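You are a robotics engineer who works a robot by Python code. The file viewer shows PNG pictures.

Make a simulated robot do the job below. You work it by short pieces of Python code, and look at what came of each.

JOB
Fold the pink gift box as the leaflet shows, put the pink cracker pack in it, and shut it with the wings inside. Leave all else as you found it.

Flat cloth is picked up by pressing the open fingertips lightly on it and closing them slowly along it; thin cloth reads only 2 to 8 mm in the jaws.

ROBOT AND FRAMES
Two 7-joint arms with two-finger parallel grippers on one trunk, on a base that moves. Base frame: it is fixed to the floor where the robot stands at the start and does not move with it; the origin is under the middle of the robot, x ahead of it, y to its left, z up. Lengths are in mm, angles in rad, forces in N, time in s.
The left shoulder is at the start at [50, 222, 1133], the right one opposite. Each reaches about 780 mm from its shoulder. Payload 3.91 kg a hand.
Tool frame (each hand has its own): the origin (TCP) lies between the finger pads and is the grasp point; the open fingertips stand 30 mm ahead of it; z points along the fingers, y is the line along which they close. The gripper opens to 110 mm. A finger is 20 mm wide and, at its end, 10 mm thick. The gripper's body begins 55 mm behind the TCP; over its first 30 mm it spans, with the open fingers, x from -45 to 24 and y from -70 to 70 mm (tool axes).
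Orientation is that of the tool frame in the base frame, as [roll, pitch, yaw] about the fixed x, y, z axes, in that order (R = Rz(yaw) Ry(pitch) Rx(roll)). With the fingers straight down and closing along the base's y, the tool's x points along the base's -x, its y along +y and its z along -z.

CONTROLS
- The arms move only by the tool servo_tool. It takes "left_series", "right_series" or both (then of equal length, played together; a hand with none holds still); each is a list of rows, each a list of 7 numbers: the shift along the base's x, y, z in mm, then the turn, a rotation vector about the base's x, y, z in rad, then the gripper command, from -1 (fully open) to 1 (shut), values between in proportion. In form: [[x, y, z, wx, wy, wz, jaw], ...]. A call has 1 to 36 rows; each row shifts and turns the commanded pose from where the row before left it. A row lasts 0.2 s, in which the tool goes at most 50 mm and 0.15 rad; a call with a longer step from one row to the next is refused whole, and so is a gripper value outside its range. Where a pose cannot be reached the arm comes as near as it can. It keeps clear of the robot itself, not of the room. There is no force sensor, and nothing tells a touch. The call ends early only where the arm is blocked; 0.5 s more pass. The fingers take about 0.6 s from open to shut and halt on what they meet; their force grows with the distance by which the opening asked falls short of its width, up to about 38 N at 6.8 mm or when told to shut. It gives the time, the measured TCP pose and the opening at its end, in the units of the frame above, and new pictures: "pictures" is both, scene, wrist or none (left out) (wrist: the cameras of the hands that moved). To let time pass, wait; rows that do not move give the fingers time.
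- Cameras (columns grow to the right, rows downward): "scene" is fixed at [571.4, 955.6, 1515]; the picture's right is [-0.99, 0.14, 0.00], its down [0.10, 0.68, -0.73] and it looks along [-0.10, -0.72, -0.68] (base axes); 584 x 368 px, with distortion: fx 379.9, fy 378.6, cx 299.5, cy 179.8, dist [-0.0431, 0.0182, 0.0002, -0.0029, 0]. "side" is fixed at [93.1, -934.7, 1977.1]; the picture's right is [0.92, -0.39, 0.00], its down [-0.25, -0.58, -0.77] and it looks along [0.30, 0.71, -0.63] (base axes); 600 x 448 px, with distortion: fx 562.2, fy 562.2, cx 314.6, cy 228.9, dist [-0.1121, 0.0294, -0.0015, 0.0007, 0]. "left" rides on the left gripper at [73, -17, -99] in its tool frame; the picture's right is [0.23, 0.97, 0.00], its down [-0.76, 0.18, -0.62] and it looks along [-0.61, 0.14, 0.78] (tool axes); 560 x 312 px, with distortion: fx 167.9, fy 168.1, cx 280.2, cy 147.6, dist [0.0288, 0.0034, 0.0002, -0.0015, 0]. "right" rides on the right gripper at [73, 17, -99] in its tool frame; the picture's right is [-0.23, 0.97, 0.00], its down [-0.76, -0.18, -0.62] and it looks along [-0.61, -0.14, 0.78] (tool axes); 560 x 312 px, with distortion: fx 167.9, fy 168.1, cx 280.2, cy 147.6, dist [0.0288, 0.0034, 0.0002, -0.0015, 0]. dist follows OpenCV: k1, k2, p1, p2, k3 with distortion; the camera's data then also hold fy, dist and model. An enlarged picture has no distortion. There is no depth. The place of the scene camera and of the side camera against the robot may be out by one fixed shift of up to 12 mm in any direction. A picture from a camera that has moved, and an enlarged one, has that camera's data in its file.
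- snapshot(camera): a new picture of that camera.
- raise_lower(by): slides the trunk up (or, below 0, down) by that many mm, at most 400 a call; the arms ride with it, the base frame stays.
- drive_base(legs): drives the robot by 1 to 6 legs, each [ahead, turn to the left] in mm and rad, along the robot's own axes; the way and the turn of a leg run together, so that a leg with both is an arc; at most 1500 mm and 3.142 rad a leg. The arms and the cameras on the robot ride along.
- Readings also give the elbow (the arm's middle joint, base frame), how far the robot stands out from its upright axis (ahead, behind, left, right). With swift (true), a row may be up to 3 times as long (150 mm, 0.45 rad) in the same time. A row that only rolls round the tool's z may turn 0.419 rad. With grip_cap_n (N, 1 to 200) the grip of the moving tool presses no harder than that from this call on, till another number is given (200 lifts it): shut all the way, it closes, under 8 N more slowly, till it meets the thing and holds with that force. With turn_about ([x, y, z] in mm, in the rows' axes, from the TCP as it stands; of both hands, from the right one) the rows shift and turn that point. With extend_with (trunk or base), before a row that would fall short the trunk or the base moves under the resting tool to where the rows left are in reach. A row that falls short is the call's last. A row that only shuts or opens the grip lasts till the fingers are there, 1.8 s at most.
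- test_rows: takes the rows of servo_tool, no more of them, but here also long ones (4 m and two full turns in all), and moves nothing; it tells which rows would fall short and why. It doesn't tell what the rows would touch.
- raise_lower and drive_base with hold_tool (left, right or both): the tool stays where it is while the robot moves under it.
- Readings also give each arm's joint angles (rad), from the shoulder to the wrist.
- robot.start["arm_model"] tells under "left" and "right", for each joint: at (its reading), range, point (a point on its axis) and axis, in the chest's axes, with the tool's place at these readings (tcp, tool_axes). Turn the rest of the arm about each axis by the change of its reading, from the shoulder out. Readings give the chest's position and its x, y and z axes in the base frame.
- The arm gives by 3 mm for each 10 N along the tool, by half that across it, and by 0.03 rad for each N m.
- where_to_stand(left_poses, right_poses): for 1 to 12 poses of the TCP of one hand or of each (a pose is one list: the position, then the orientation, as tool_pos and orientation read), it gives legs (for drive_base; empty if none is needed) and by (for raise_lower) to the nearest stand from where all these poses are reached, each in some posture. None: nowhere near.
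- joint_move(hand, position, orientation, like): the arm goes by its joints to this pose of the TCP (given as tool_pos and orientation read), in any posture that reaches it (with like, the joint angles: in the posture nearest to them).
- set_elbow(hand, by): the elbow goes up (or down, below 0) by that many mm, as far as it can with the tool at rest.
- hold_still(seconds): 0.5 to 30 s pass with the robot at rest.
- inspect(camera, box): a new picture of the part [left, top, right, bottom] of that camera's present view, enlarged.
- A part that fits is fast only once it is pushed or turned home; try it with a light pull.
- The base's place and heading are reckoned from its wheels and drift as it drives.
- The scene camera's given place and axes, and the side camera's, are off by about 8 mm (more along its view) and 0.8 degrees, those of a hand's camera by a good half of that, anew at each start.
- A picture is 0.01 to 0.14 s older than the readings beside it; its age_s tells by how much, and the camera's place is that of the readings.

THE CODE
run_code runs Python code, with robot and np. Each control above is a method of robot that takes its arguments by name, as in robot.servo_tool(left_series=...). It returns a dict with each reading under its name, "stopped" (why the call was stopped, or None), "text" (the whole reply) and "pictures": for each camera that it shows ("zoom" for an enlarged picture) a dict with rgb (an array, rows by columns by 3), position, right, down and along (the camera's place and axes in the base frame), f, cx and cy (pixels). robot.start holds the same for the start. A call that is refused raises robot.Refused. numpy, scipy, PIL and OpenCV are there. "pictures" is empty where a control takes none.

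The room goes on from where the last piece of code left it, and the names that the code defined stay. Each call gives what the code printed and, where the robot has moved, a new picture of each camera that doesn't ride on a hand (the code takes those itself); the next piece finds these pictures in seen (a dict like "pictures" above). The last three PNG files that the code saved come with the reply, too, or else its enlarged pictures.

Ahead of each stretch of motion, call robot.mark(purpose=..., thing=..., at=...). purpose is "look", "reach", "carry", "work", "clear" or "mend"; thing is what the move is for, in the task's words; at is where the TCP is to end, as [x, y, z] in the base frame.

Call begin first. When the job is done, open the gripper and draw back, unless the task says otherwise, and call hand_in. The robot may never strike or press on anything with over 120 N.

Request:
begin()

```text
The code runs in /workdir/runs/start0.
t: 0.0
left_tool_pos: [297.8, 415.5, 1056.2]
left_orientation: [3.141, 0.0, 3.141]
left_opening: 110.0
left_joint angles: [0.562, 1.833, -0.307, 2.068, 1.897, -1.696, 0.407]
left_elbow: [26.5, 511.2, 1203.8]
right_tool_pos: [338.6, 35.2, 1081.4]
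right_orientation: [-3.141, 0.0, -3.141]
right_opening: 110.0
right_joint angles: [1.756, 0.134, -1.295, 1.726, -1.337, 1.833, -1.494]
right_elbow: [341.4, -245.0, 1193.7]
trunk travel left (down, up): [-375.0, 107.0]
robot x, y, heading: [-1.6, -0.1, -0.002]
stands out: [403.0, 293.0, 578.0, 297.0]
chest position: [-0.1, -0.9, 1132.4]
chest axes: [[1.0, 0.0, 0.0], [0.0, 1.0, 0.0], [0.0, 0.0, 1.0]]
at 0 s; pictures: scene, side
```

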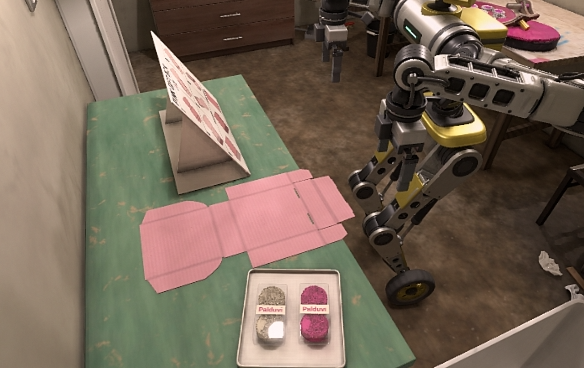

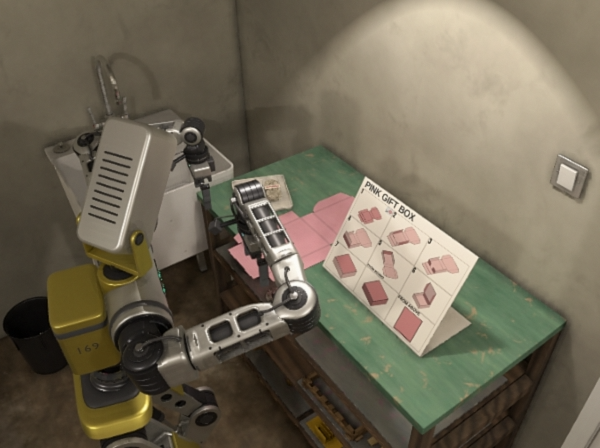

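```python
from PIL import Image
import cv2, json
def save(p,name,scale=1):
    im=Image.fromarray(p['rgb'])
    if scale!=1: im=im.resize((int(im.width*scale),int(im.height*scale)),Image.LANCZOS)
    im.save(name)
print(robot.start.keys())
r=robot.inspect(camera='side',box=[315,170,490,365]); print(r['text']); z=r['pictures']['zoom']; print({k:v for k,v in z.items() if k!='rgb'},z['rgb'].shape); save(z,'leaf.png')
r=robot.inspect(camera='scene',box=[130,150,370,310]); z2=r['pictures']['zoom']; save(z2,'blank.png')
r=robot.inspect(camera='scene',box=[220,250,370,368]); z3=r['pictures']['zoom']; save(z3,'tray.png')
print(json.dumps(robot.start['arm_model']))
```

```text
dict_keys(['stopped', 'text', 't', 'left_tool_pos', 'left_orientation', 'left_opening', 'left_joint angles', 'left_elbow', 'right_tool_pos', 'right_orientation', 'right_opening', 'right_joint angles', 'right_elbow', 'trunk travel left (down, up)', 'robot x, y, heading', 'stands out', 'chest position', 'chest axes', 'pictures', 'arm_model'])
2.25 times; it has an f, cx and cy of its own
{'position': array([  93.1, -934.7, 1977.1]), 'right': array([ 0.921 , -0.3897,  0.    ]), 'down': array([-0.2467, -0.583 , -0.7741]), 'along': array([ 0.3016,  0.7129, -0.633 ]), 'f': 1267.4, 'cx': 98.3, 'cy': 133.9, 'age_s': 0.071} (447, 600, 3)
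{"left": {"at": [0.56287, 1.83329, -0.30718, 2.06804, 1.89682, -1.69629, 0.40579], "range": [[-1.15192, 2.96706], [-0.40143, 2.56563], [-2.56563, 2.56563], [0.03491, 2.51327], [-2.86234, 2.86234], [-2.00713, 2.00713], [-3.00197, 3.00197]], "point": [[50.0, 157.8, 0.0], [50.0, 222.2, 0.0], [37.6, 308.5, 19.6], [28.0, 511.2, 70.6], [118.8, 492.8, 88.5], [297.3, 416.1, 113.0], [297.3, 416.1, 58.0]], "axis": [[0.0, -1.0, 0.0], [0.8458, 0.0, 0.5336], [0.1385, -0.9657, -0.2195], [0.2354, 0.2474, -0.9399], [-0.9116, 0.3917, -0.1252], [-0.3948, -0.9188, 0.0001], [0.0001, 0.0001, 1.0]], "slides": [false, false, false, false, false, false, false], "tcp": [297.3, 416.1, -77.0], "tool_axes": [[-1.0, 0.0, 0.0001], [0.0, 1.0, -0.0001], [-0.0001, -0.0001, -1.0]]}, "right": {"at": [1.75493, 0.13474, -1.29556, 1.72561, -1.33657, 1.83329, -1.49435], "range": [[-1.15192, 2.96706], [-0.40143, 2.56563], [-2.56563, 2.56563], [0.03491, 2.51327], [-2.86234, 2.86234], [-2.00713, 2.00713], [-3.00197, 3.00197]], "point": [[50.0, -157.8, 0.0], [50.0, -222.2, 0.0], [137.0, -234.2, 16.2], [341.5, -243.1, 59.8], [354.1, -154.1, 88.2], [339.7, 34.5, 139.0], [339.7, 34.5, 84.0]], "axis": [[0.0, -1.0, 0.0], [0.1831, 0.0, -0.9831], [0.9742, -0.1343, 0.1814], [-0.2121, -0.2694, 0.9394], [-0.0739, 0.9629, 0.2594], [-0.9971, -0.0765, 0.0001], [-0.0001, 0.0, -1.0]], "slides": [false, false, false, false, false, false, false], "tcp": [339.7, 34.5, -51.0], "tool_axes": [[-1.0, -0.0001, 0.0001], [-0.0001, 1.0, 0.0], [-0.0001, 0.0, -1.0]]}}
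at 0 s; pictures: leaf.png, blank.png, tray.png
```

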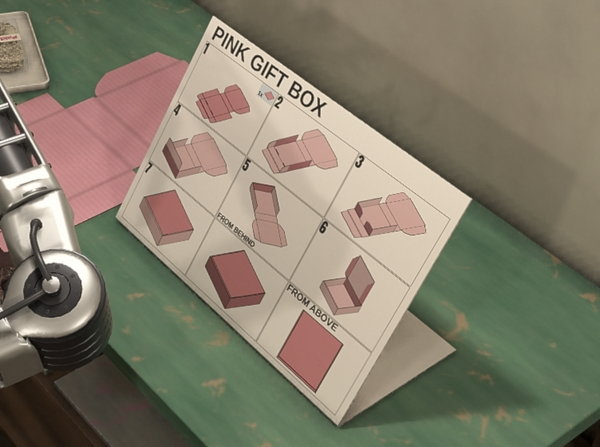

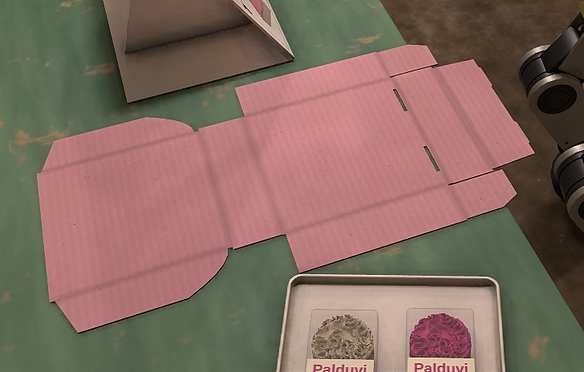

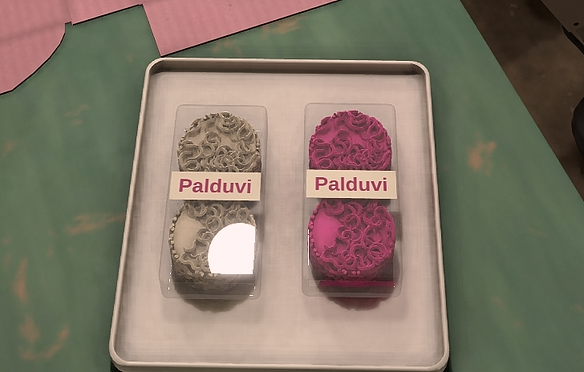

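```python
boxes={'a':[355,190,425,245],'b':[330,215,400,280],'c':[395,230,465,300]}
for k,b in boxes.items():
    r=robot.inspect(camera='side',box=b); print(r['text']); save(r['pictures']['zoom'],f'leaf_{k}.png',1.6)
```

```text
8.08 times; it has an f, cx and cy of its own
6.85 times; it has an f, cx and cy of its own
6.32 times; it has an f, cx and cy of its own
at 0 s; pictures: leaf_a.png, leaf_b.png, leaf_c.png
```

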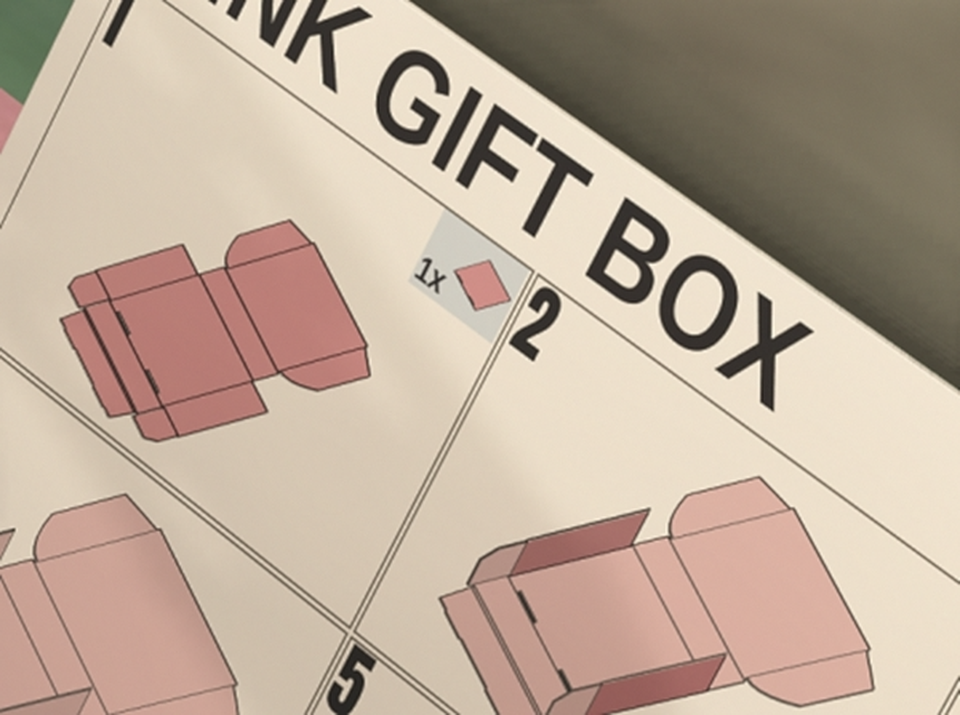

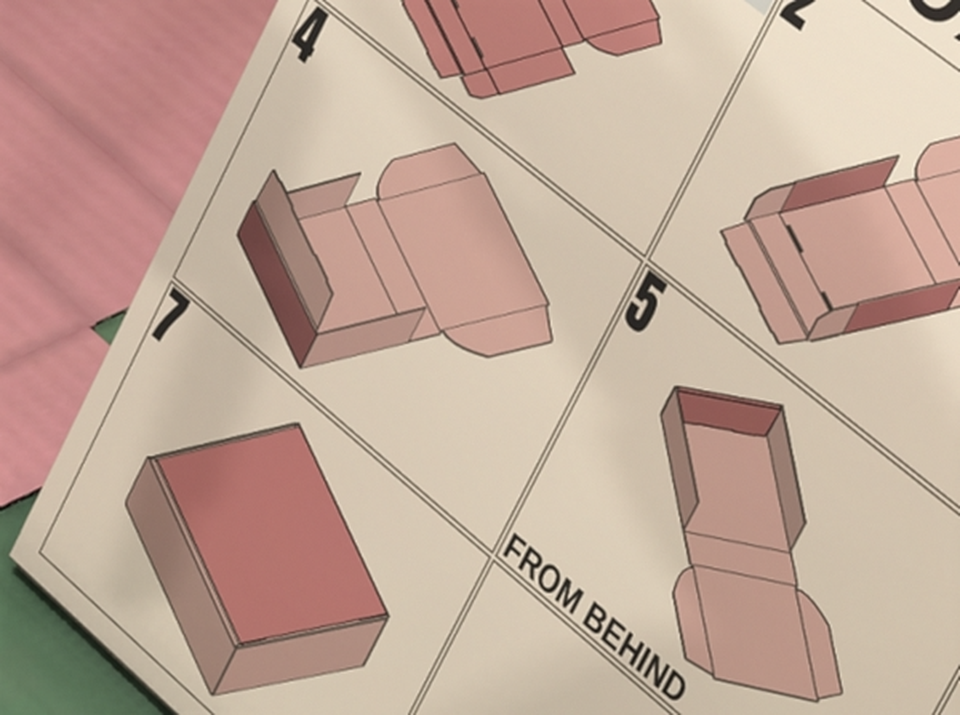

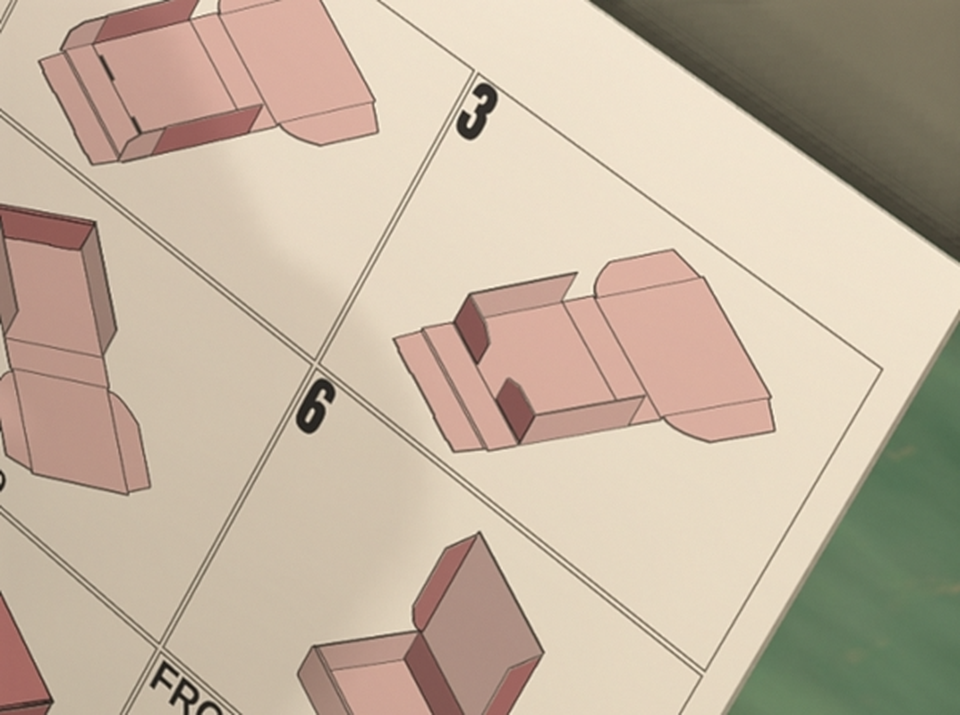

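```python
r=robot.inspect(camera='side',box=[365,260,455,350]); save(r['pictures']['zoom'],'leaf_d.png',1.6)
L=robot.snapshot(camera='left')['pictures']['left']; R_=robot.snapshot(camera='right')['pictures']['right']
save(L,'l.png',2); save(R_,'r.png',2)
for p in (L,R_): print({k:v for k,v in p.items() if k!='rgb'})
print({k:v for k,v in robot.start['pictures']['scene'].items() if k!='rgb'})
```

```text
{'position': array([ 225.1,  398.2, 1154.4]), 'right': array([-2.287e-01,  9.734e-01, -2.000e-04]), 'down': array([0.7617, 0.1791, 0.6226]), 'along': array([ 0.6063,  0.1422, -0.7825]), 'f': 167.9, 'cx': 280.2, 'cy': 147.6, 'fy': 168.1, 'dist': array([ 0.0288,  0.0034,  0.0002, -0.0015,  0.    ]), 'model': 'radial', 'age_s': 0.082}
{'position': array([ 265.6,   51.7, 1181.3]), 'right': array([2.275e-01, 9.738e-01, 9.000e-04]), 'down': array([ 0.762 , -0.1786,  0.6226]), 'along': array([ 0.6064, -0.141 , -0.7826]), 'f': 167.9, 'cx': 280.2, 'cy': 147.6, 'fy': 168.1, 'dist': array([ 0.0288,  0.0034,  0.0002, -0.0015,  0.    ]), 'model': 'radial', 'age_s': 0.07}
{'position': array([ 571.4,  955.6, 1515. ]), 'right': array([-0.9898,  0.1424,  0.    ]), 'down': array([ 0.0973,  0.6764, -0.7301]), 'along': array([-0.104 , -0.7227, -0.6833]), 'f': 379.9, 'cx': 299.5, 'cy': 179.8, 'fy': 378.6, 'dist': array([-0.0431,  0.0182,  0.0002, -0.0029,  0.    ]), 'model': 'radial', 'age_s': 0.099}
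at 0 s; pictures: leaf_d.png, l.png, r.png
```

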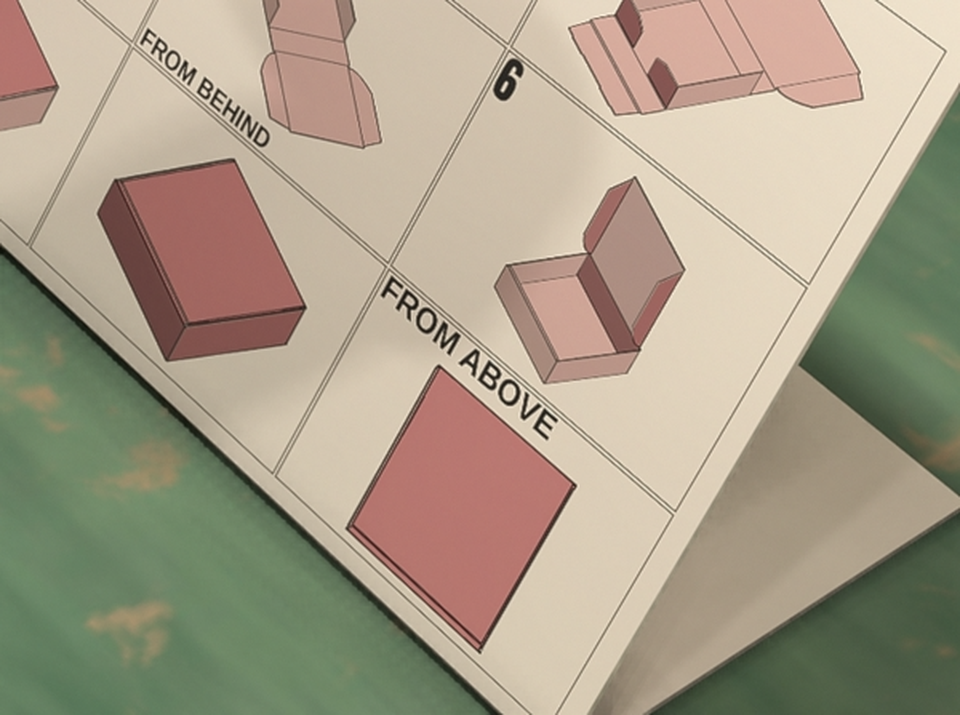

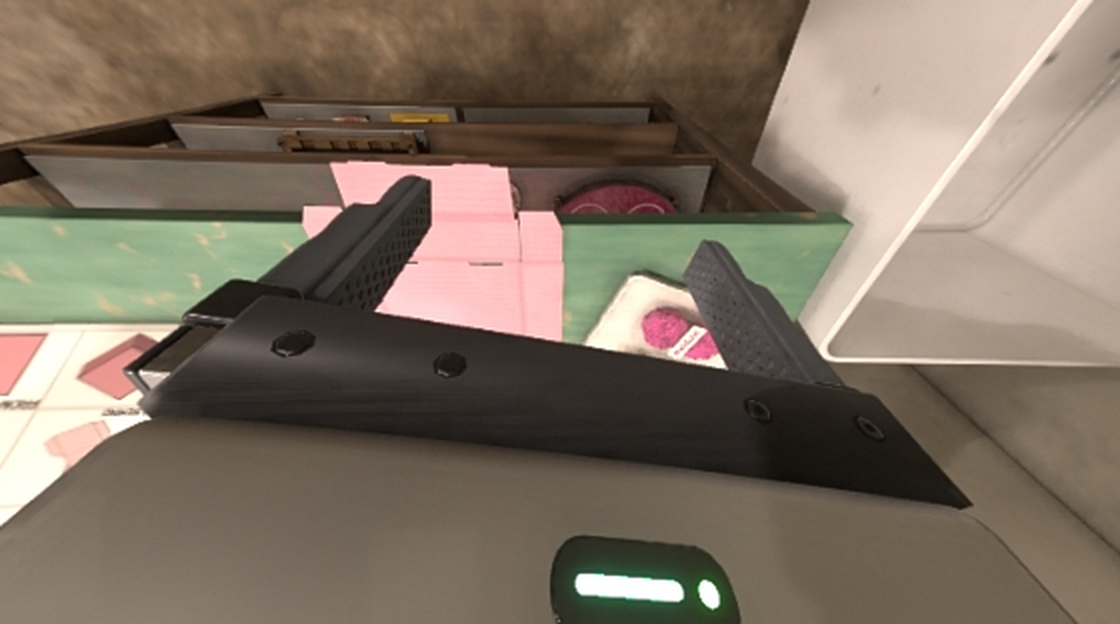

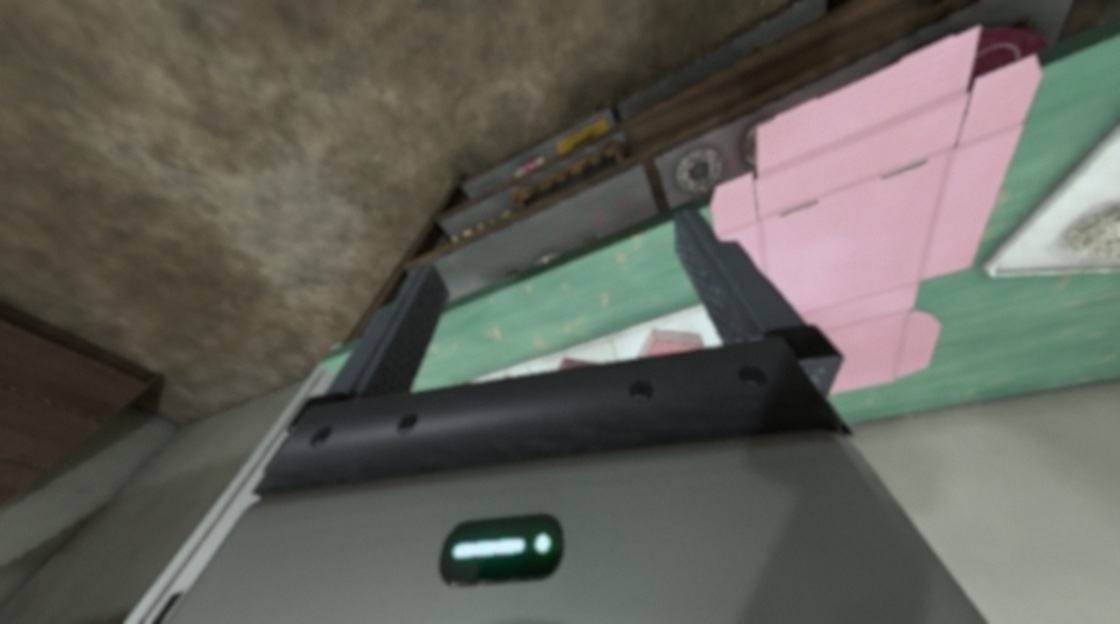

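```python
def ray(p,u,v):
    x=(u-p['cx'])/p['f']; y=(v-p['cy'])/p.get('fy',p['f'])
    if 'dist' in p and p['dist'] is not None:
        K=np.array([[p['f'],0,p['cx']],[0,p.get('fy',p['f']),p['cy']],[0,0,1.]])
        q=cv2.undistortPointsIter(np.array([[[u,v]]],float),K,np.array(p['dist'],float),None,None,(cv2.TERM_CRITERIA_COUNT|cv2.TERM_CRITERIA_EPS,100,1e-9))[0,0]; x,y=q
    d=np.array(p['along'])+x*np.array(p['right'])+y*np.array(p['down'])
    return np.array(p['position'],float), d/np.linalg.norm(d)
def onz(p,u,v,z):
    o,d=ray(p,u,v); return o+d*(z-o[2])/d[2]
def proj(p,P):
    P=np.atleast_2d(np.array(P,float))-np.array(p['position'])
    c=np.stack([P@np.array(p['right']),P@np.array(p['down']),P@np.array(p['along'])],1)
    K=np.array([[p['f'],0,p['cx']],[0,p.get('fy',p['f']),p['cy']],[0,0,1.]])
    d=np.array(p['dist'],float) if p.get('dist') is not None else np.zeros(5)
    return cv2.projectPoints(c,np.zeros(3),np.zeros(3),K,d)[0][:,0]
def tri(obs):
    A=np.zeros((3,3)); b=np.zeros(3); rs=[]
    for p,u,v in obs:
        o,d=ray(p,u,v); M=np.eye(3)-np.outer(d,d); A+=M; b+=M@o; rs.append((o,M))
    X=np.linalg.solve(A,b)
    return X,[round(float(np.linalg.norm(M@(X-o))),1) for o,M in rs]
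def zoom(cam,box,name=None,scale=1.6):
    z=robot.inspect(camera=cam,box=box)['pictures']['zoom']
    if name: save(z,name,scale)
    return z
np.set_printoptions(precision=1,suppress=True)
ZS=zoom('scene',[130,150,370,310],'zs.png',2)
ZL=zoom('left',[140,60,380,200],'zl.png',2)
ZR=zoom('right',[340,0,560,210],'zr.png',2)
for p in (ZS,ZL,ZR): print({k:v for k,v in p.items() if k!='rgb'},p['rgb'].shape)
```

```text
{'position': array([ 571.4,  955.6, 1515. ]), 'right': array([-1. ,  0.1,  0. ]), 'down': array([ 0.1,  0.7, -0.7]), 'along': array([-0.1, -0.7, -0.7]), 'f': 873.4, 'cx': 406.4, 'cy': 69.1, 'age_s': 0.099} (372, 584, 3)
{'position': array([ 225.1,  398.2, 1154.4]), 'right': array([-0.2,  1. , -0. ]), 'down': array([0.8, 0.2, 0.6]), 'along': array([ 0.6,  0.1, -0.8]), 'f': 376.9, 'cx': 322.4, 'cy': 194.7, 'age_s': 0.082} (312, 560, 3)
{'position': array([ 265.6,   51.7, 1181.3]), 'right': array([0.2, 1. , 0. ]), 'down': array([ 0.8, -0.2,  0.6]), 'along': array([ 0.6, -0.1, -0.8]), 'f': 254.5, 'cx': 121.8, 'cy': 217.9, 'age_s': 0.07} (312, 560, 3)
at 0 s; pictures: zs.png, zl.png, zr.png
```

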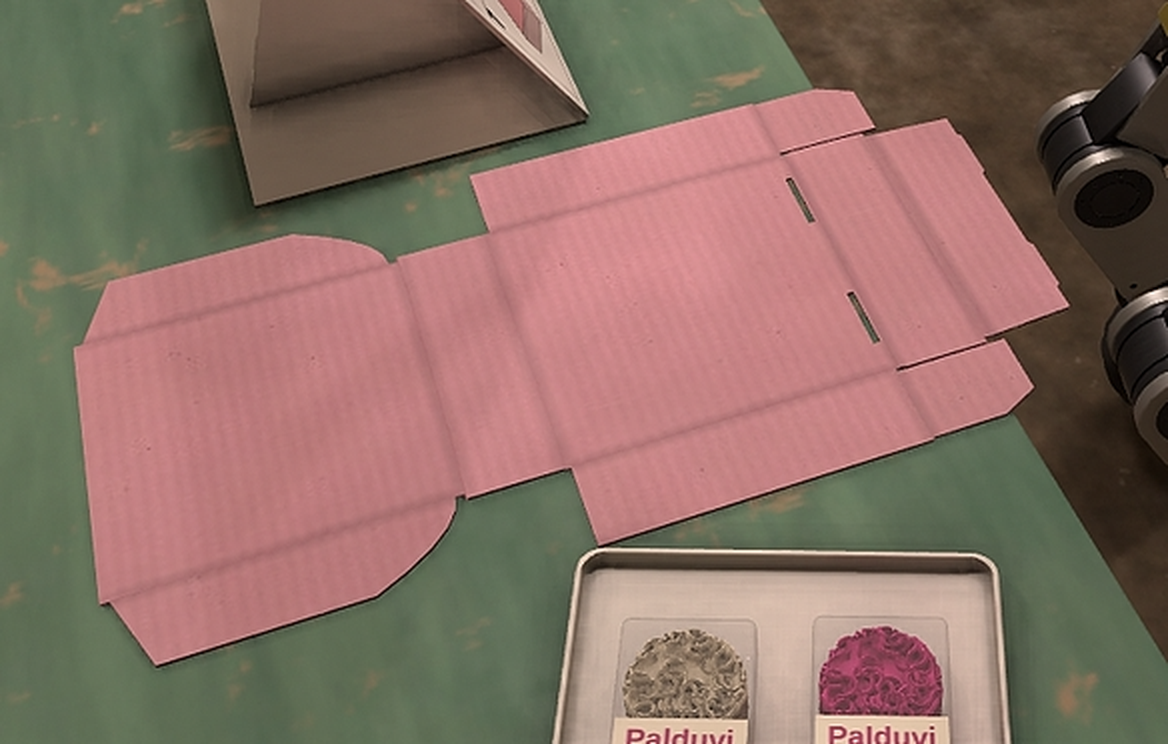

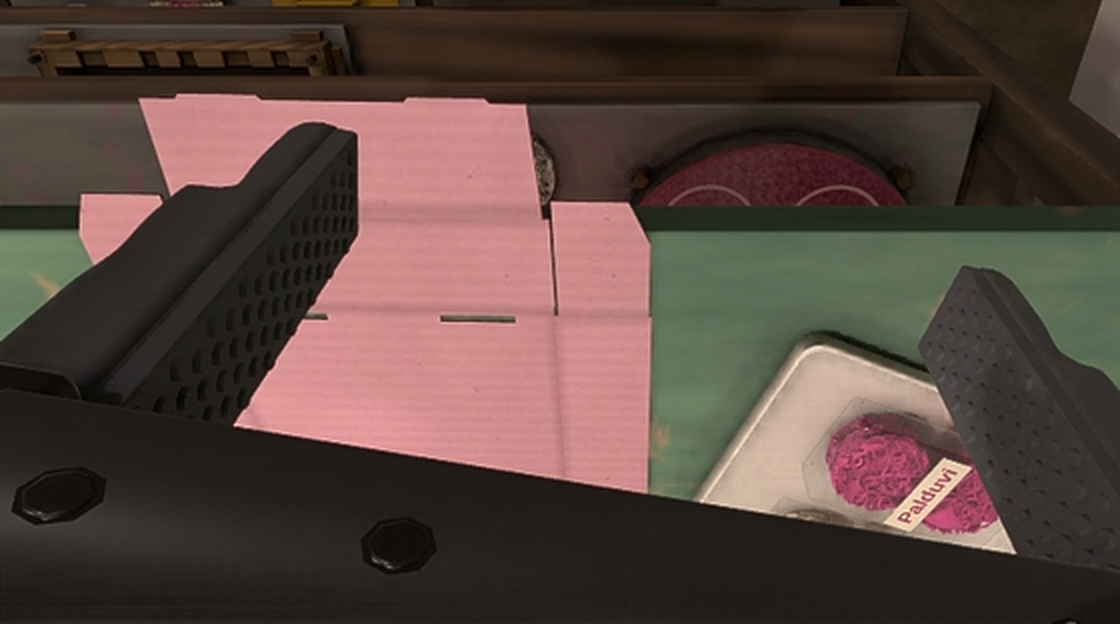

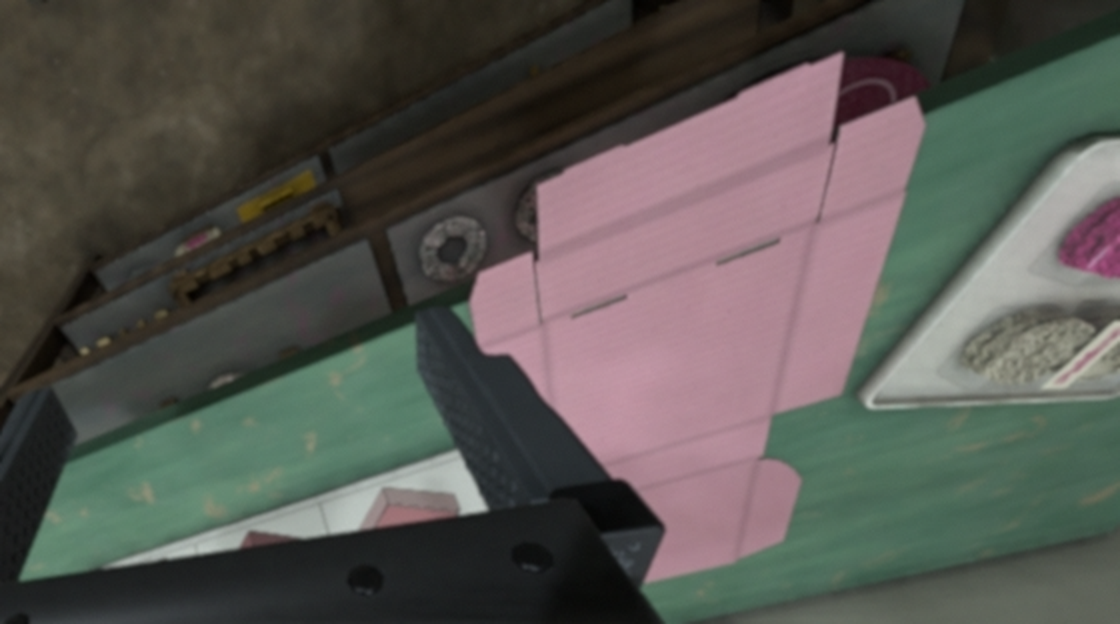

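```python
def h(u,v,s=2): return ((u+.5)/s-.5,(v+.5)/s-.5)
pts={'A':[(1068,307),(526,104),(843,53)],'B':[(946,120),(139,99),(537,184)],'C':[(1003,339),(552,202),(839,127)],
'D':[(877,342),(515,320),(779,241)],'E':[(851,293),(441,318),(718,264)],'F':[(873,127),(161,195),(532,253)],'G':[(599,543),None,(843,394)],'H':[(570,467),None,(773,414)]}
for k,v in pts.items():
    obs=[(p,*h(*q)) for p,q in zip((ZS,ZL,ZR),v) if q]
    print(k,*tri(obs), '| L+R', *(tri(obs[1:]) if len(obs)==3 else ()), '| S+L', *tri(obs[:2]))
ZD=zoom('side',[215,170,375,290],'zd.png',2)
```

```text
A [347.9 372.9 823.9] [4.5, 7.6, 4.5] | L+R [345.  372.9 826.3] [5.7, 5.7] | S+L [346.6 368.6 815.4] [4.7, 4.7]
B [381.9 214.4 822.2] [4.8, 7.2, 4.4] | L+R [377.1 213.9 830.5] [4.0, 4.0] | S+L [382.8 201.7 807.5] [0.5, 0.5]
C [388.4 389.7 823.5] [2.9, 5.8, 3.5] | L+R [387.1 390.6 823.4] [4.6, 4.6] | S+L [387.4 387.6 819. ] [3.7, 3.7]
D [455.3 381.7 824.5] [0.4, 3.6, 3.3] | L+R [455.  381.8 824.7] [3.5, 3.5] | S+L [454.4 380.3 821.4] [1.4, 1.4]
E [463.  345.3 824.6] [0.9, 4.1, 3.8] | L+R [461.3 344.4 827. ] [3.8, 3.8] | S+L [462.5 342.6 819.6] [0.6, 0.6]
F [426.4 216.  823. ] [3.9, 7.0, 4.6] | L+R [421.4 215.6 830.3] [4.5, 4.5] | S+L [427.7 205.4 810.7] [0.2, 0.2]
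G [605.9 483.7 828.3] [2.7, 2.7] | L+R | S+L [605.9 483.7 828.3] [2.7, 2.7]
H [617.5 437.3 826.4] [2.7, 2.7] | L+R | S+L [617.5 437.3 826.4] [2.7, 2.7]
at 0 s; pictures: zd.png
```

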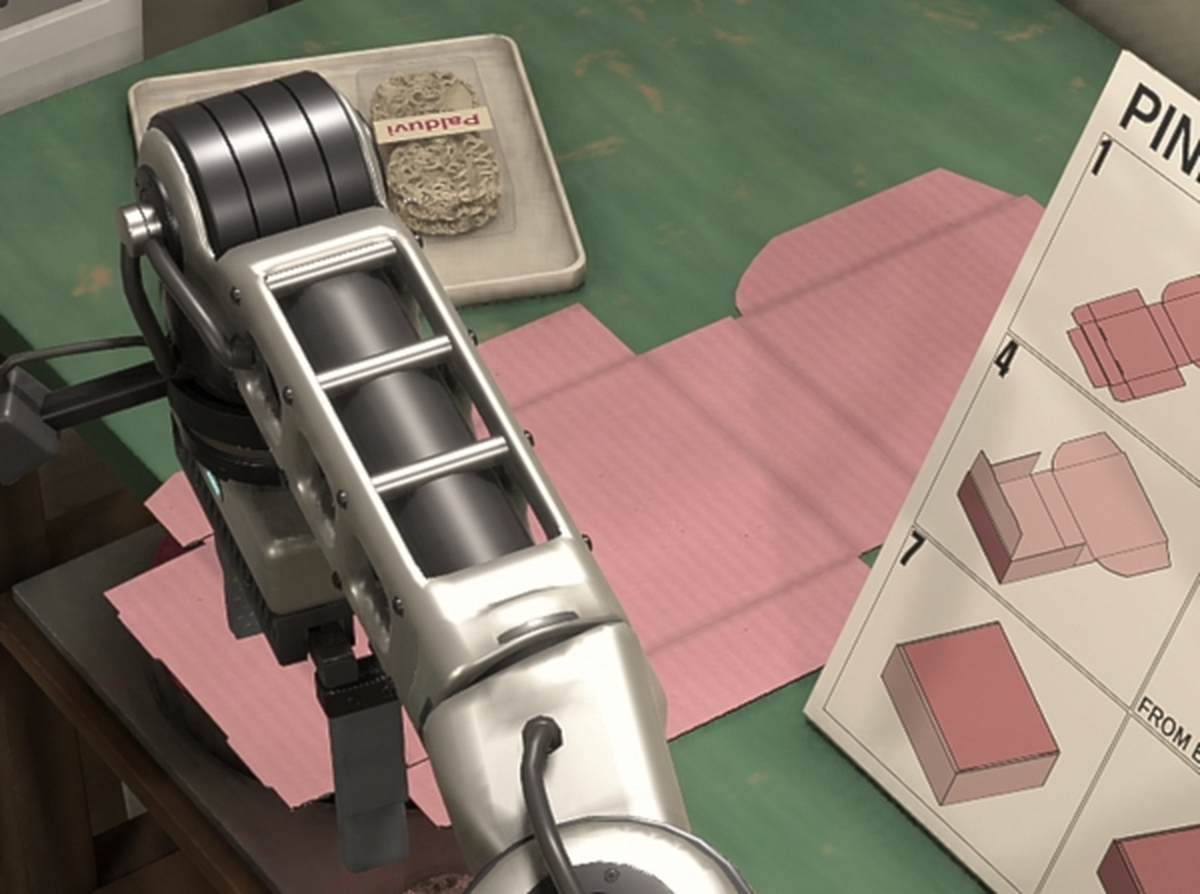

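```python
def topview(p,z,x0,x1,y0,y1,s=2,name='top.png',grid=50,frame=None):
    # picture: up = +x, left = +y  (frame: origin, ex, ey)
    xs=np.arange(x1,x0,-1/s); ys=np.arange(y1,y0,-1/s)
    X,Y=np.meshgrid(xs,ys,indexing='ij')
    if frame is None: P=np.stack([X.ravel(),Y.ravel(),np.full(X.size,z)],1)
    else:
        o,ex,ey=frame; P=np.array(o)[None]+X.reshape(-1,1)*ex+Y.reshape(-1,1)*ey; P[:,2]=z
    uv=proj(p,P).astype(np.float32).reshape(X.shape+(2,))
    im=cv2.remap(p['rgb'],uv[...,0],uv[...,1],cv2.INTER_CUBIC)
    im=np.ascontiguousarray(im)
    if grid:
        for x in range(int(np.ceil(x0/grid))*grid,int(x1),grid):
            r=int((x1-x)*s); cv2.line(im,(0,r),(im.shape[1],r),(0,255,255),1) if False else None
            cv2.putText(im,str(x),(2,r),0,0.45,(255,255,0),1)
            for y in range(int(np.ceil(y0/grid))*grid,int(y1),grid):
                c=int((y1-y)*s); cv2.drawMarker(im,(c,r),(0,255,255),cv2.MARKER_CROSS,7,1)
        for y in range(int(np.ceil(y0/grid))*grid,int(y1),grid):
            cv2.putText(im,str(y),(int((y1-y)*s),12),0,0.45,(255,255,0),1)
    Image.fromarray(im).save(name); return im
S0=robot.snapshot(camera='scene')['pictures']['scene']; D0=robot.snapshot(camera='side')['pictures']['side']
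topview(S0,824,300,1000,-300,800,1,'top0.png',100)
topview(ZS,824,330,900,140,560,2,'top1.png')
sp={'A':(1068,307),'B':(946,120),'C':(1003,339),'Lear_tip2':(1033,386),'Lear_ch':(1010,414),'Lwall_frontout':(935,438),'Lhinge_front':(898,369),'G':(599,543),'H':(570,467),
'Rwall_rearout':(471,176),'Rhinge_rear':(489,232),'Rhinge_front':(780,153),'Rwall_frontout':(756,103),'Rear_ch':(815,89),'Rear_tip2':(853,91),'F':(873,127),
'backL':(466,497),'backR':(397,257),'lidL':(100,603),'lidR':(75,347),'wingLf':(157,665),'wingLf0':(110,603),'wingRf':(108,281),'wingL2':(378,597),'wingR2':(291,235),'wingL0':(457,498),'wingR0':(388,261),
'D':(877,342),'E':(851,293),'slotR1':(811,222),'slotR2':(789,178),'rimL':(986,337),'rimR':(866,136)}
W={k:onz(ZS,*h(*v),824) for k,v in sp.items()}
ex=(W['H']-W['Lhinge_front'])+(W['Rhinge_rear']-W['Rhinge_front']); ex/=np.linalg.norm(ex); ey=np.cross([0,0,1],ex)
O=(W['Lhinge_front']+W['Rhinge_front'])/2
print(O,np.degrees(np.arctan2(ex[1],ex[0])))
for k,v in W.items(): print(k,v,np.array([(v-O)@ex,(v-O)@ey]))
```

```text
[467.4 317.  824. ] 12.971802058591042
A [352.3 371.8 824. ] [-99.9  79.2]
B [387. 220. 824.] [-100.2  -76.6]
C [390.9 388.3 824. ] [-58.6  86.6]
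Lear_tip2 [382.8 420.6 824. ] [-59.2 119.9]
Lear_ch [398.2 436.2 824. ] [-40.7 131.7]
Lwall_frontout [437.8 445.4 824. ] [ -0.1 131.7]
Lhinge_front [448.  400.2 824. ] [-0.3 85.4]
G [603.8 482.4 824. ] [170.  130.6]
H [615.3 437.3 824. ] [171.1  84. ]
Rwall_rearout [662.4 227.7 824. ] [ 169.9 -130.8]
Rhinge_rear [652.7 273.5 824. ] [170.7 -84. ]
Rhinge_front [486.9 233.9 824. ] [  0.3 -85.4]
Rwall_frontout [495.4 189.3 824. ] [  -1.4 -130.7]
Rear_ch [459.  181.9 824. ] [ -38.5 -129.8]
Rear_tip2 [436.9 186.9 824. ] [ -59.  -119.9]
F [430.4 219.8 824. ] [-58.  -86.4]
backL [664.9 447.7 824. ] [221.8  83. ]
backR [702.  285.3 824. ] [221.4 -83.6]
lidL [828.2 482.2 824. ] [388.6  80. ]
lidR [863.8 325.7 824. ] [388.2 -80.5]
wingLf [798.8 517.7 824. ] [367.9 121.2]
wingLf0 [823.7 482.9 824. ] [384.4  81.6]
wingRf [853.8 281.  824. ] [ 368.4 -121.8]
wingL2 [704.2 496.9 824. ] [271.1 122.1]
wingR2 [759.8 260.4 824. ] [ 272.2 -120.9]
wingL0 [669.2 447.7 824. ] [225.9  82. ]
wingR0 [706.7 287.6 824. ] [226.5 -82.4]
D [455.6 381.1 824. ] [ 2.8 65. ]
E [463.5 345.8 824. ] [ 2.6 28.9]
slotR1 [477. 291. 824.] [  3.5 -27.5]
slotR2 [484.5 255.  824. ] [  2.6 -64.3]
rimL [399.3 385.8 824. ] [-51.   82.3]
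rimR [435.7 226.8 824. ] [-51.2 -80.8]
at 0 s; pictures: top0.png, top1.png
```

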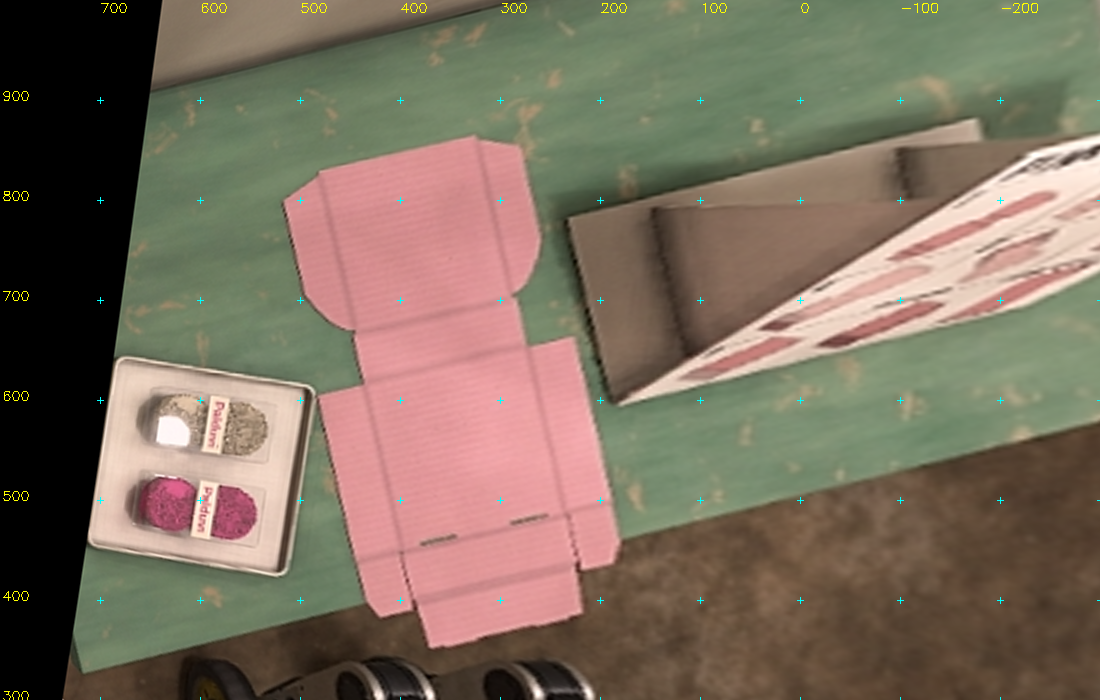

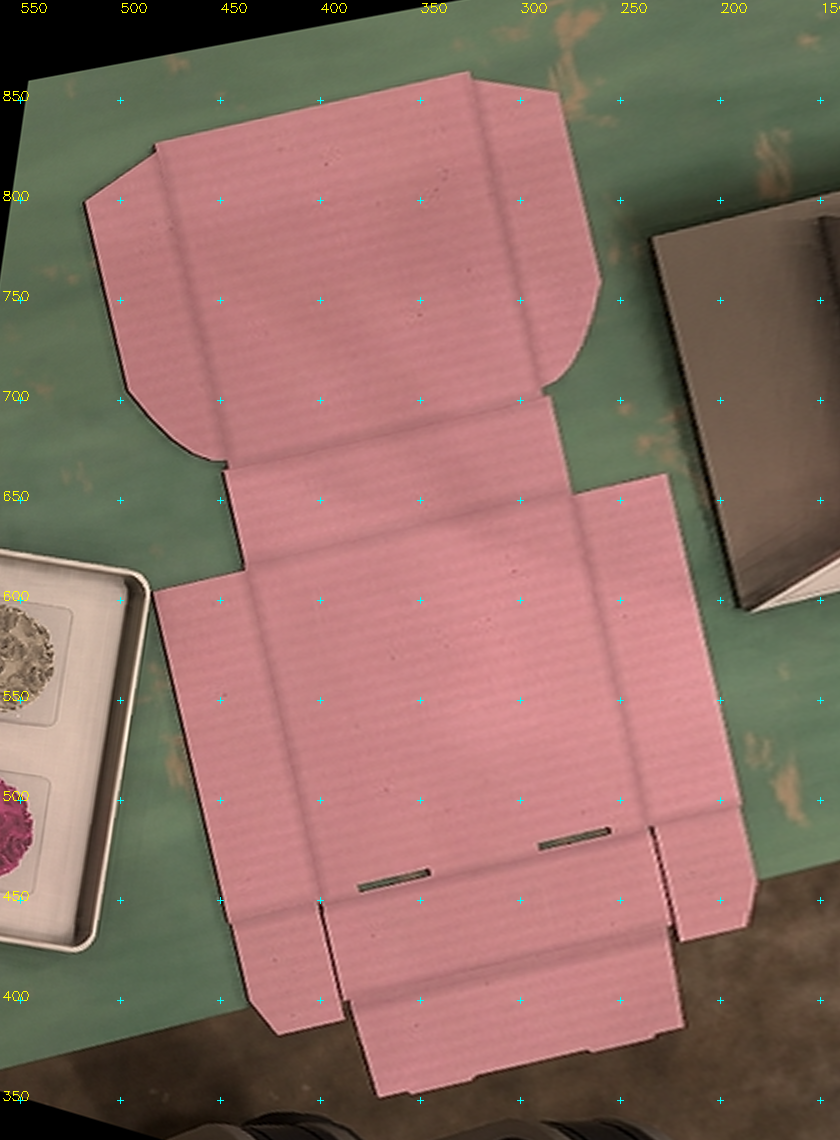

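```python
Z1=zoom('scene',[275,160,365,245],'z1.png',2)
Z2=zoom('left',[205,70,295,150],'z2.png',2)
topview(Z1,824,-110,40,-140,140,4,'top2.png',20,frame=(O,ex,ey));
```

```text
at 0 s; pictures: z1.png, z2.png, top2.png
```

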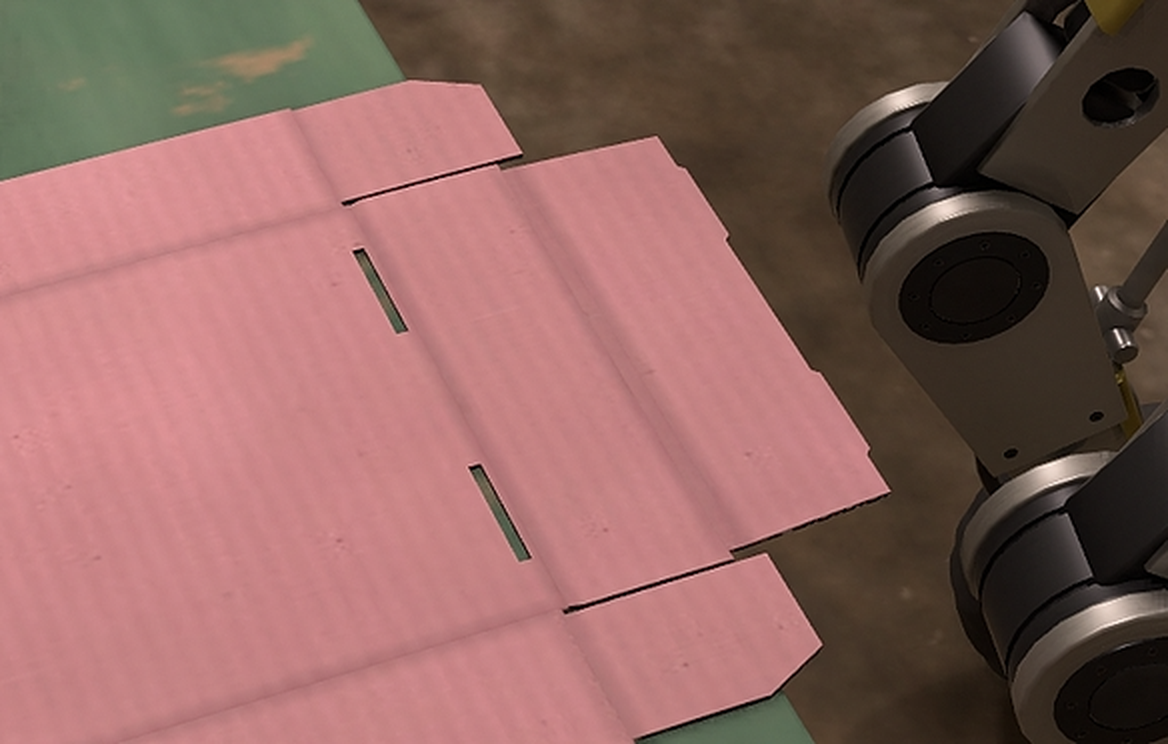

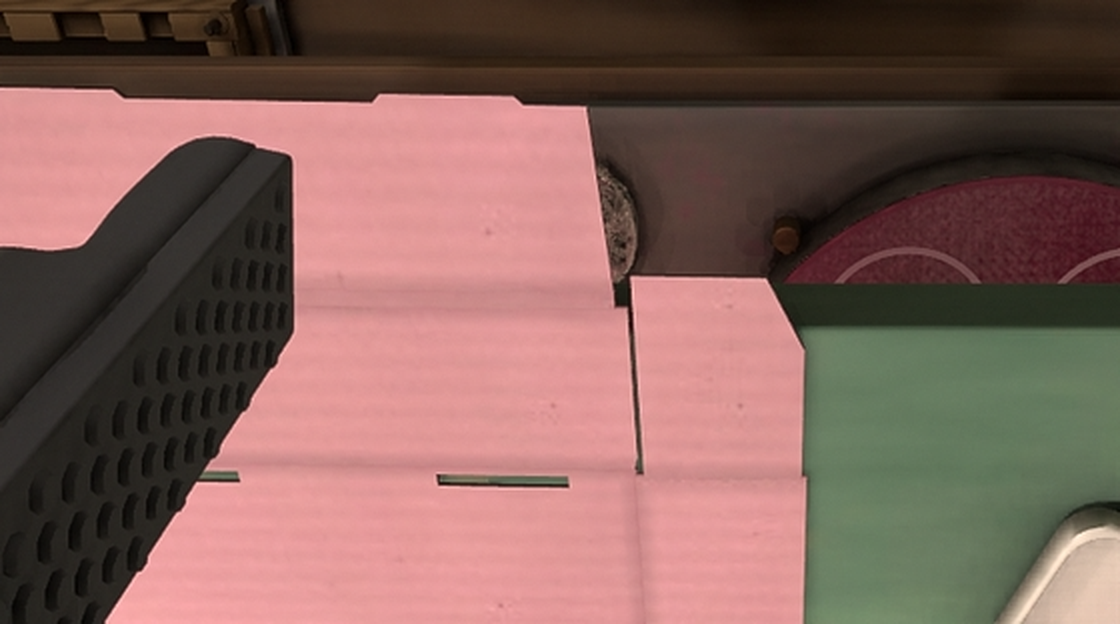

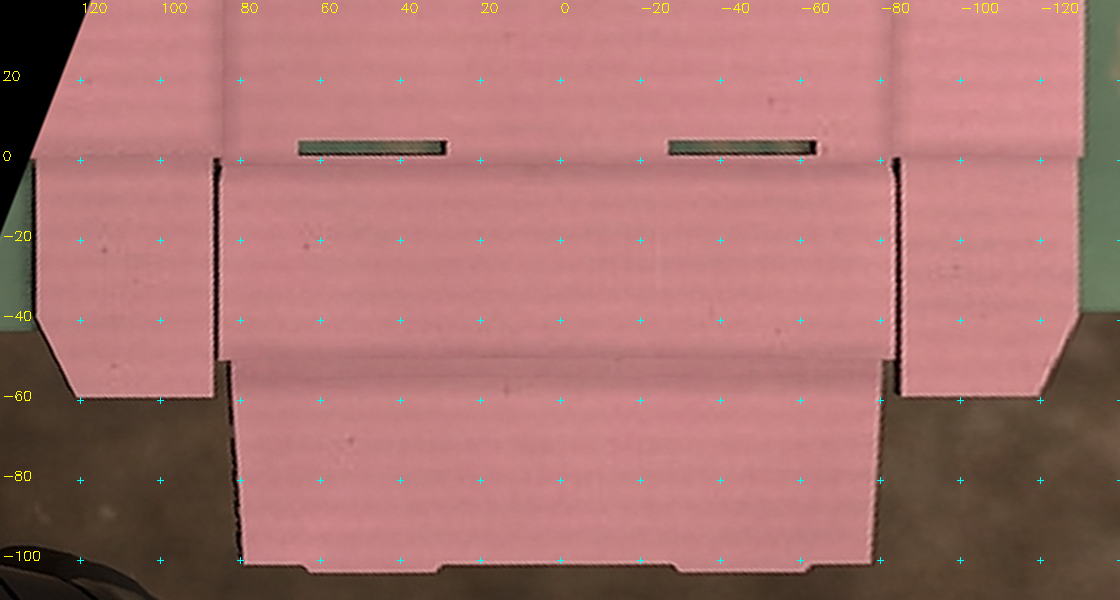

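```python
save(S0,'s0.png',2); save(D0,'d0.png',2)
ZT=zoom('scene',[230,260,360,368],'zt.png',2)
```

```text
at 0 s; pictures: s0.png, d0.png, zt.png
```

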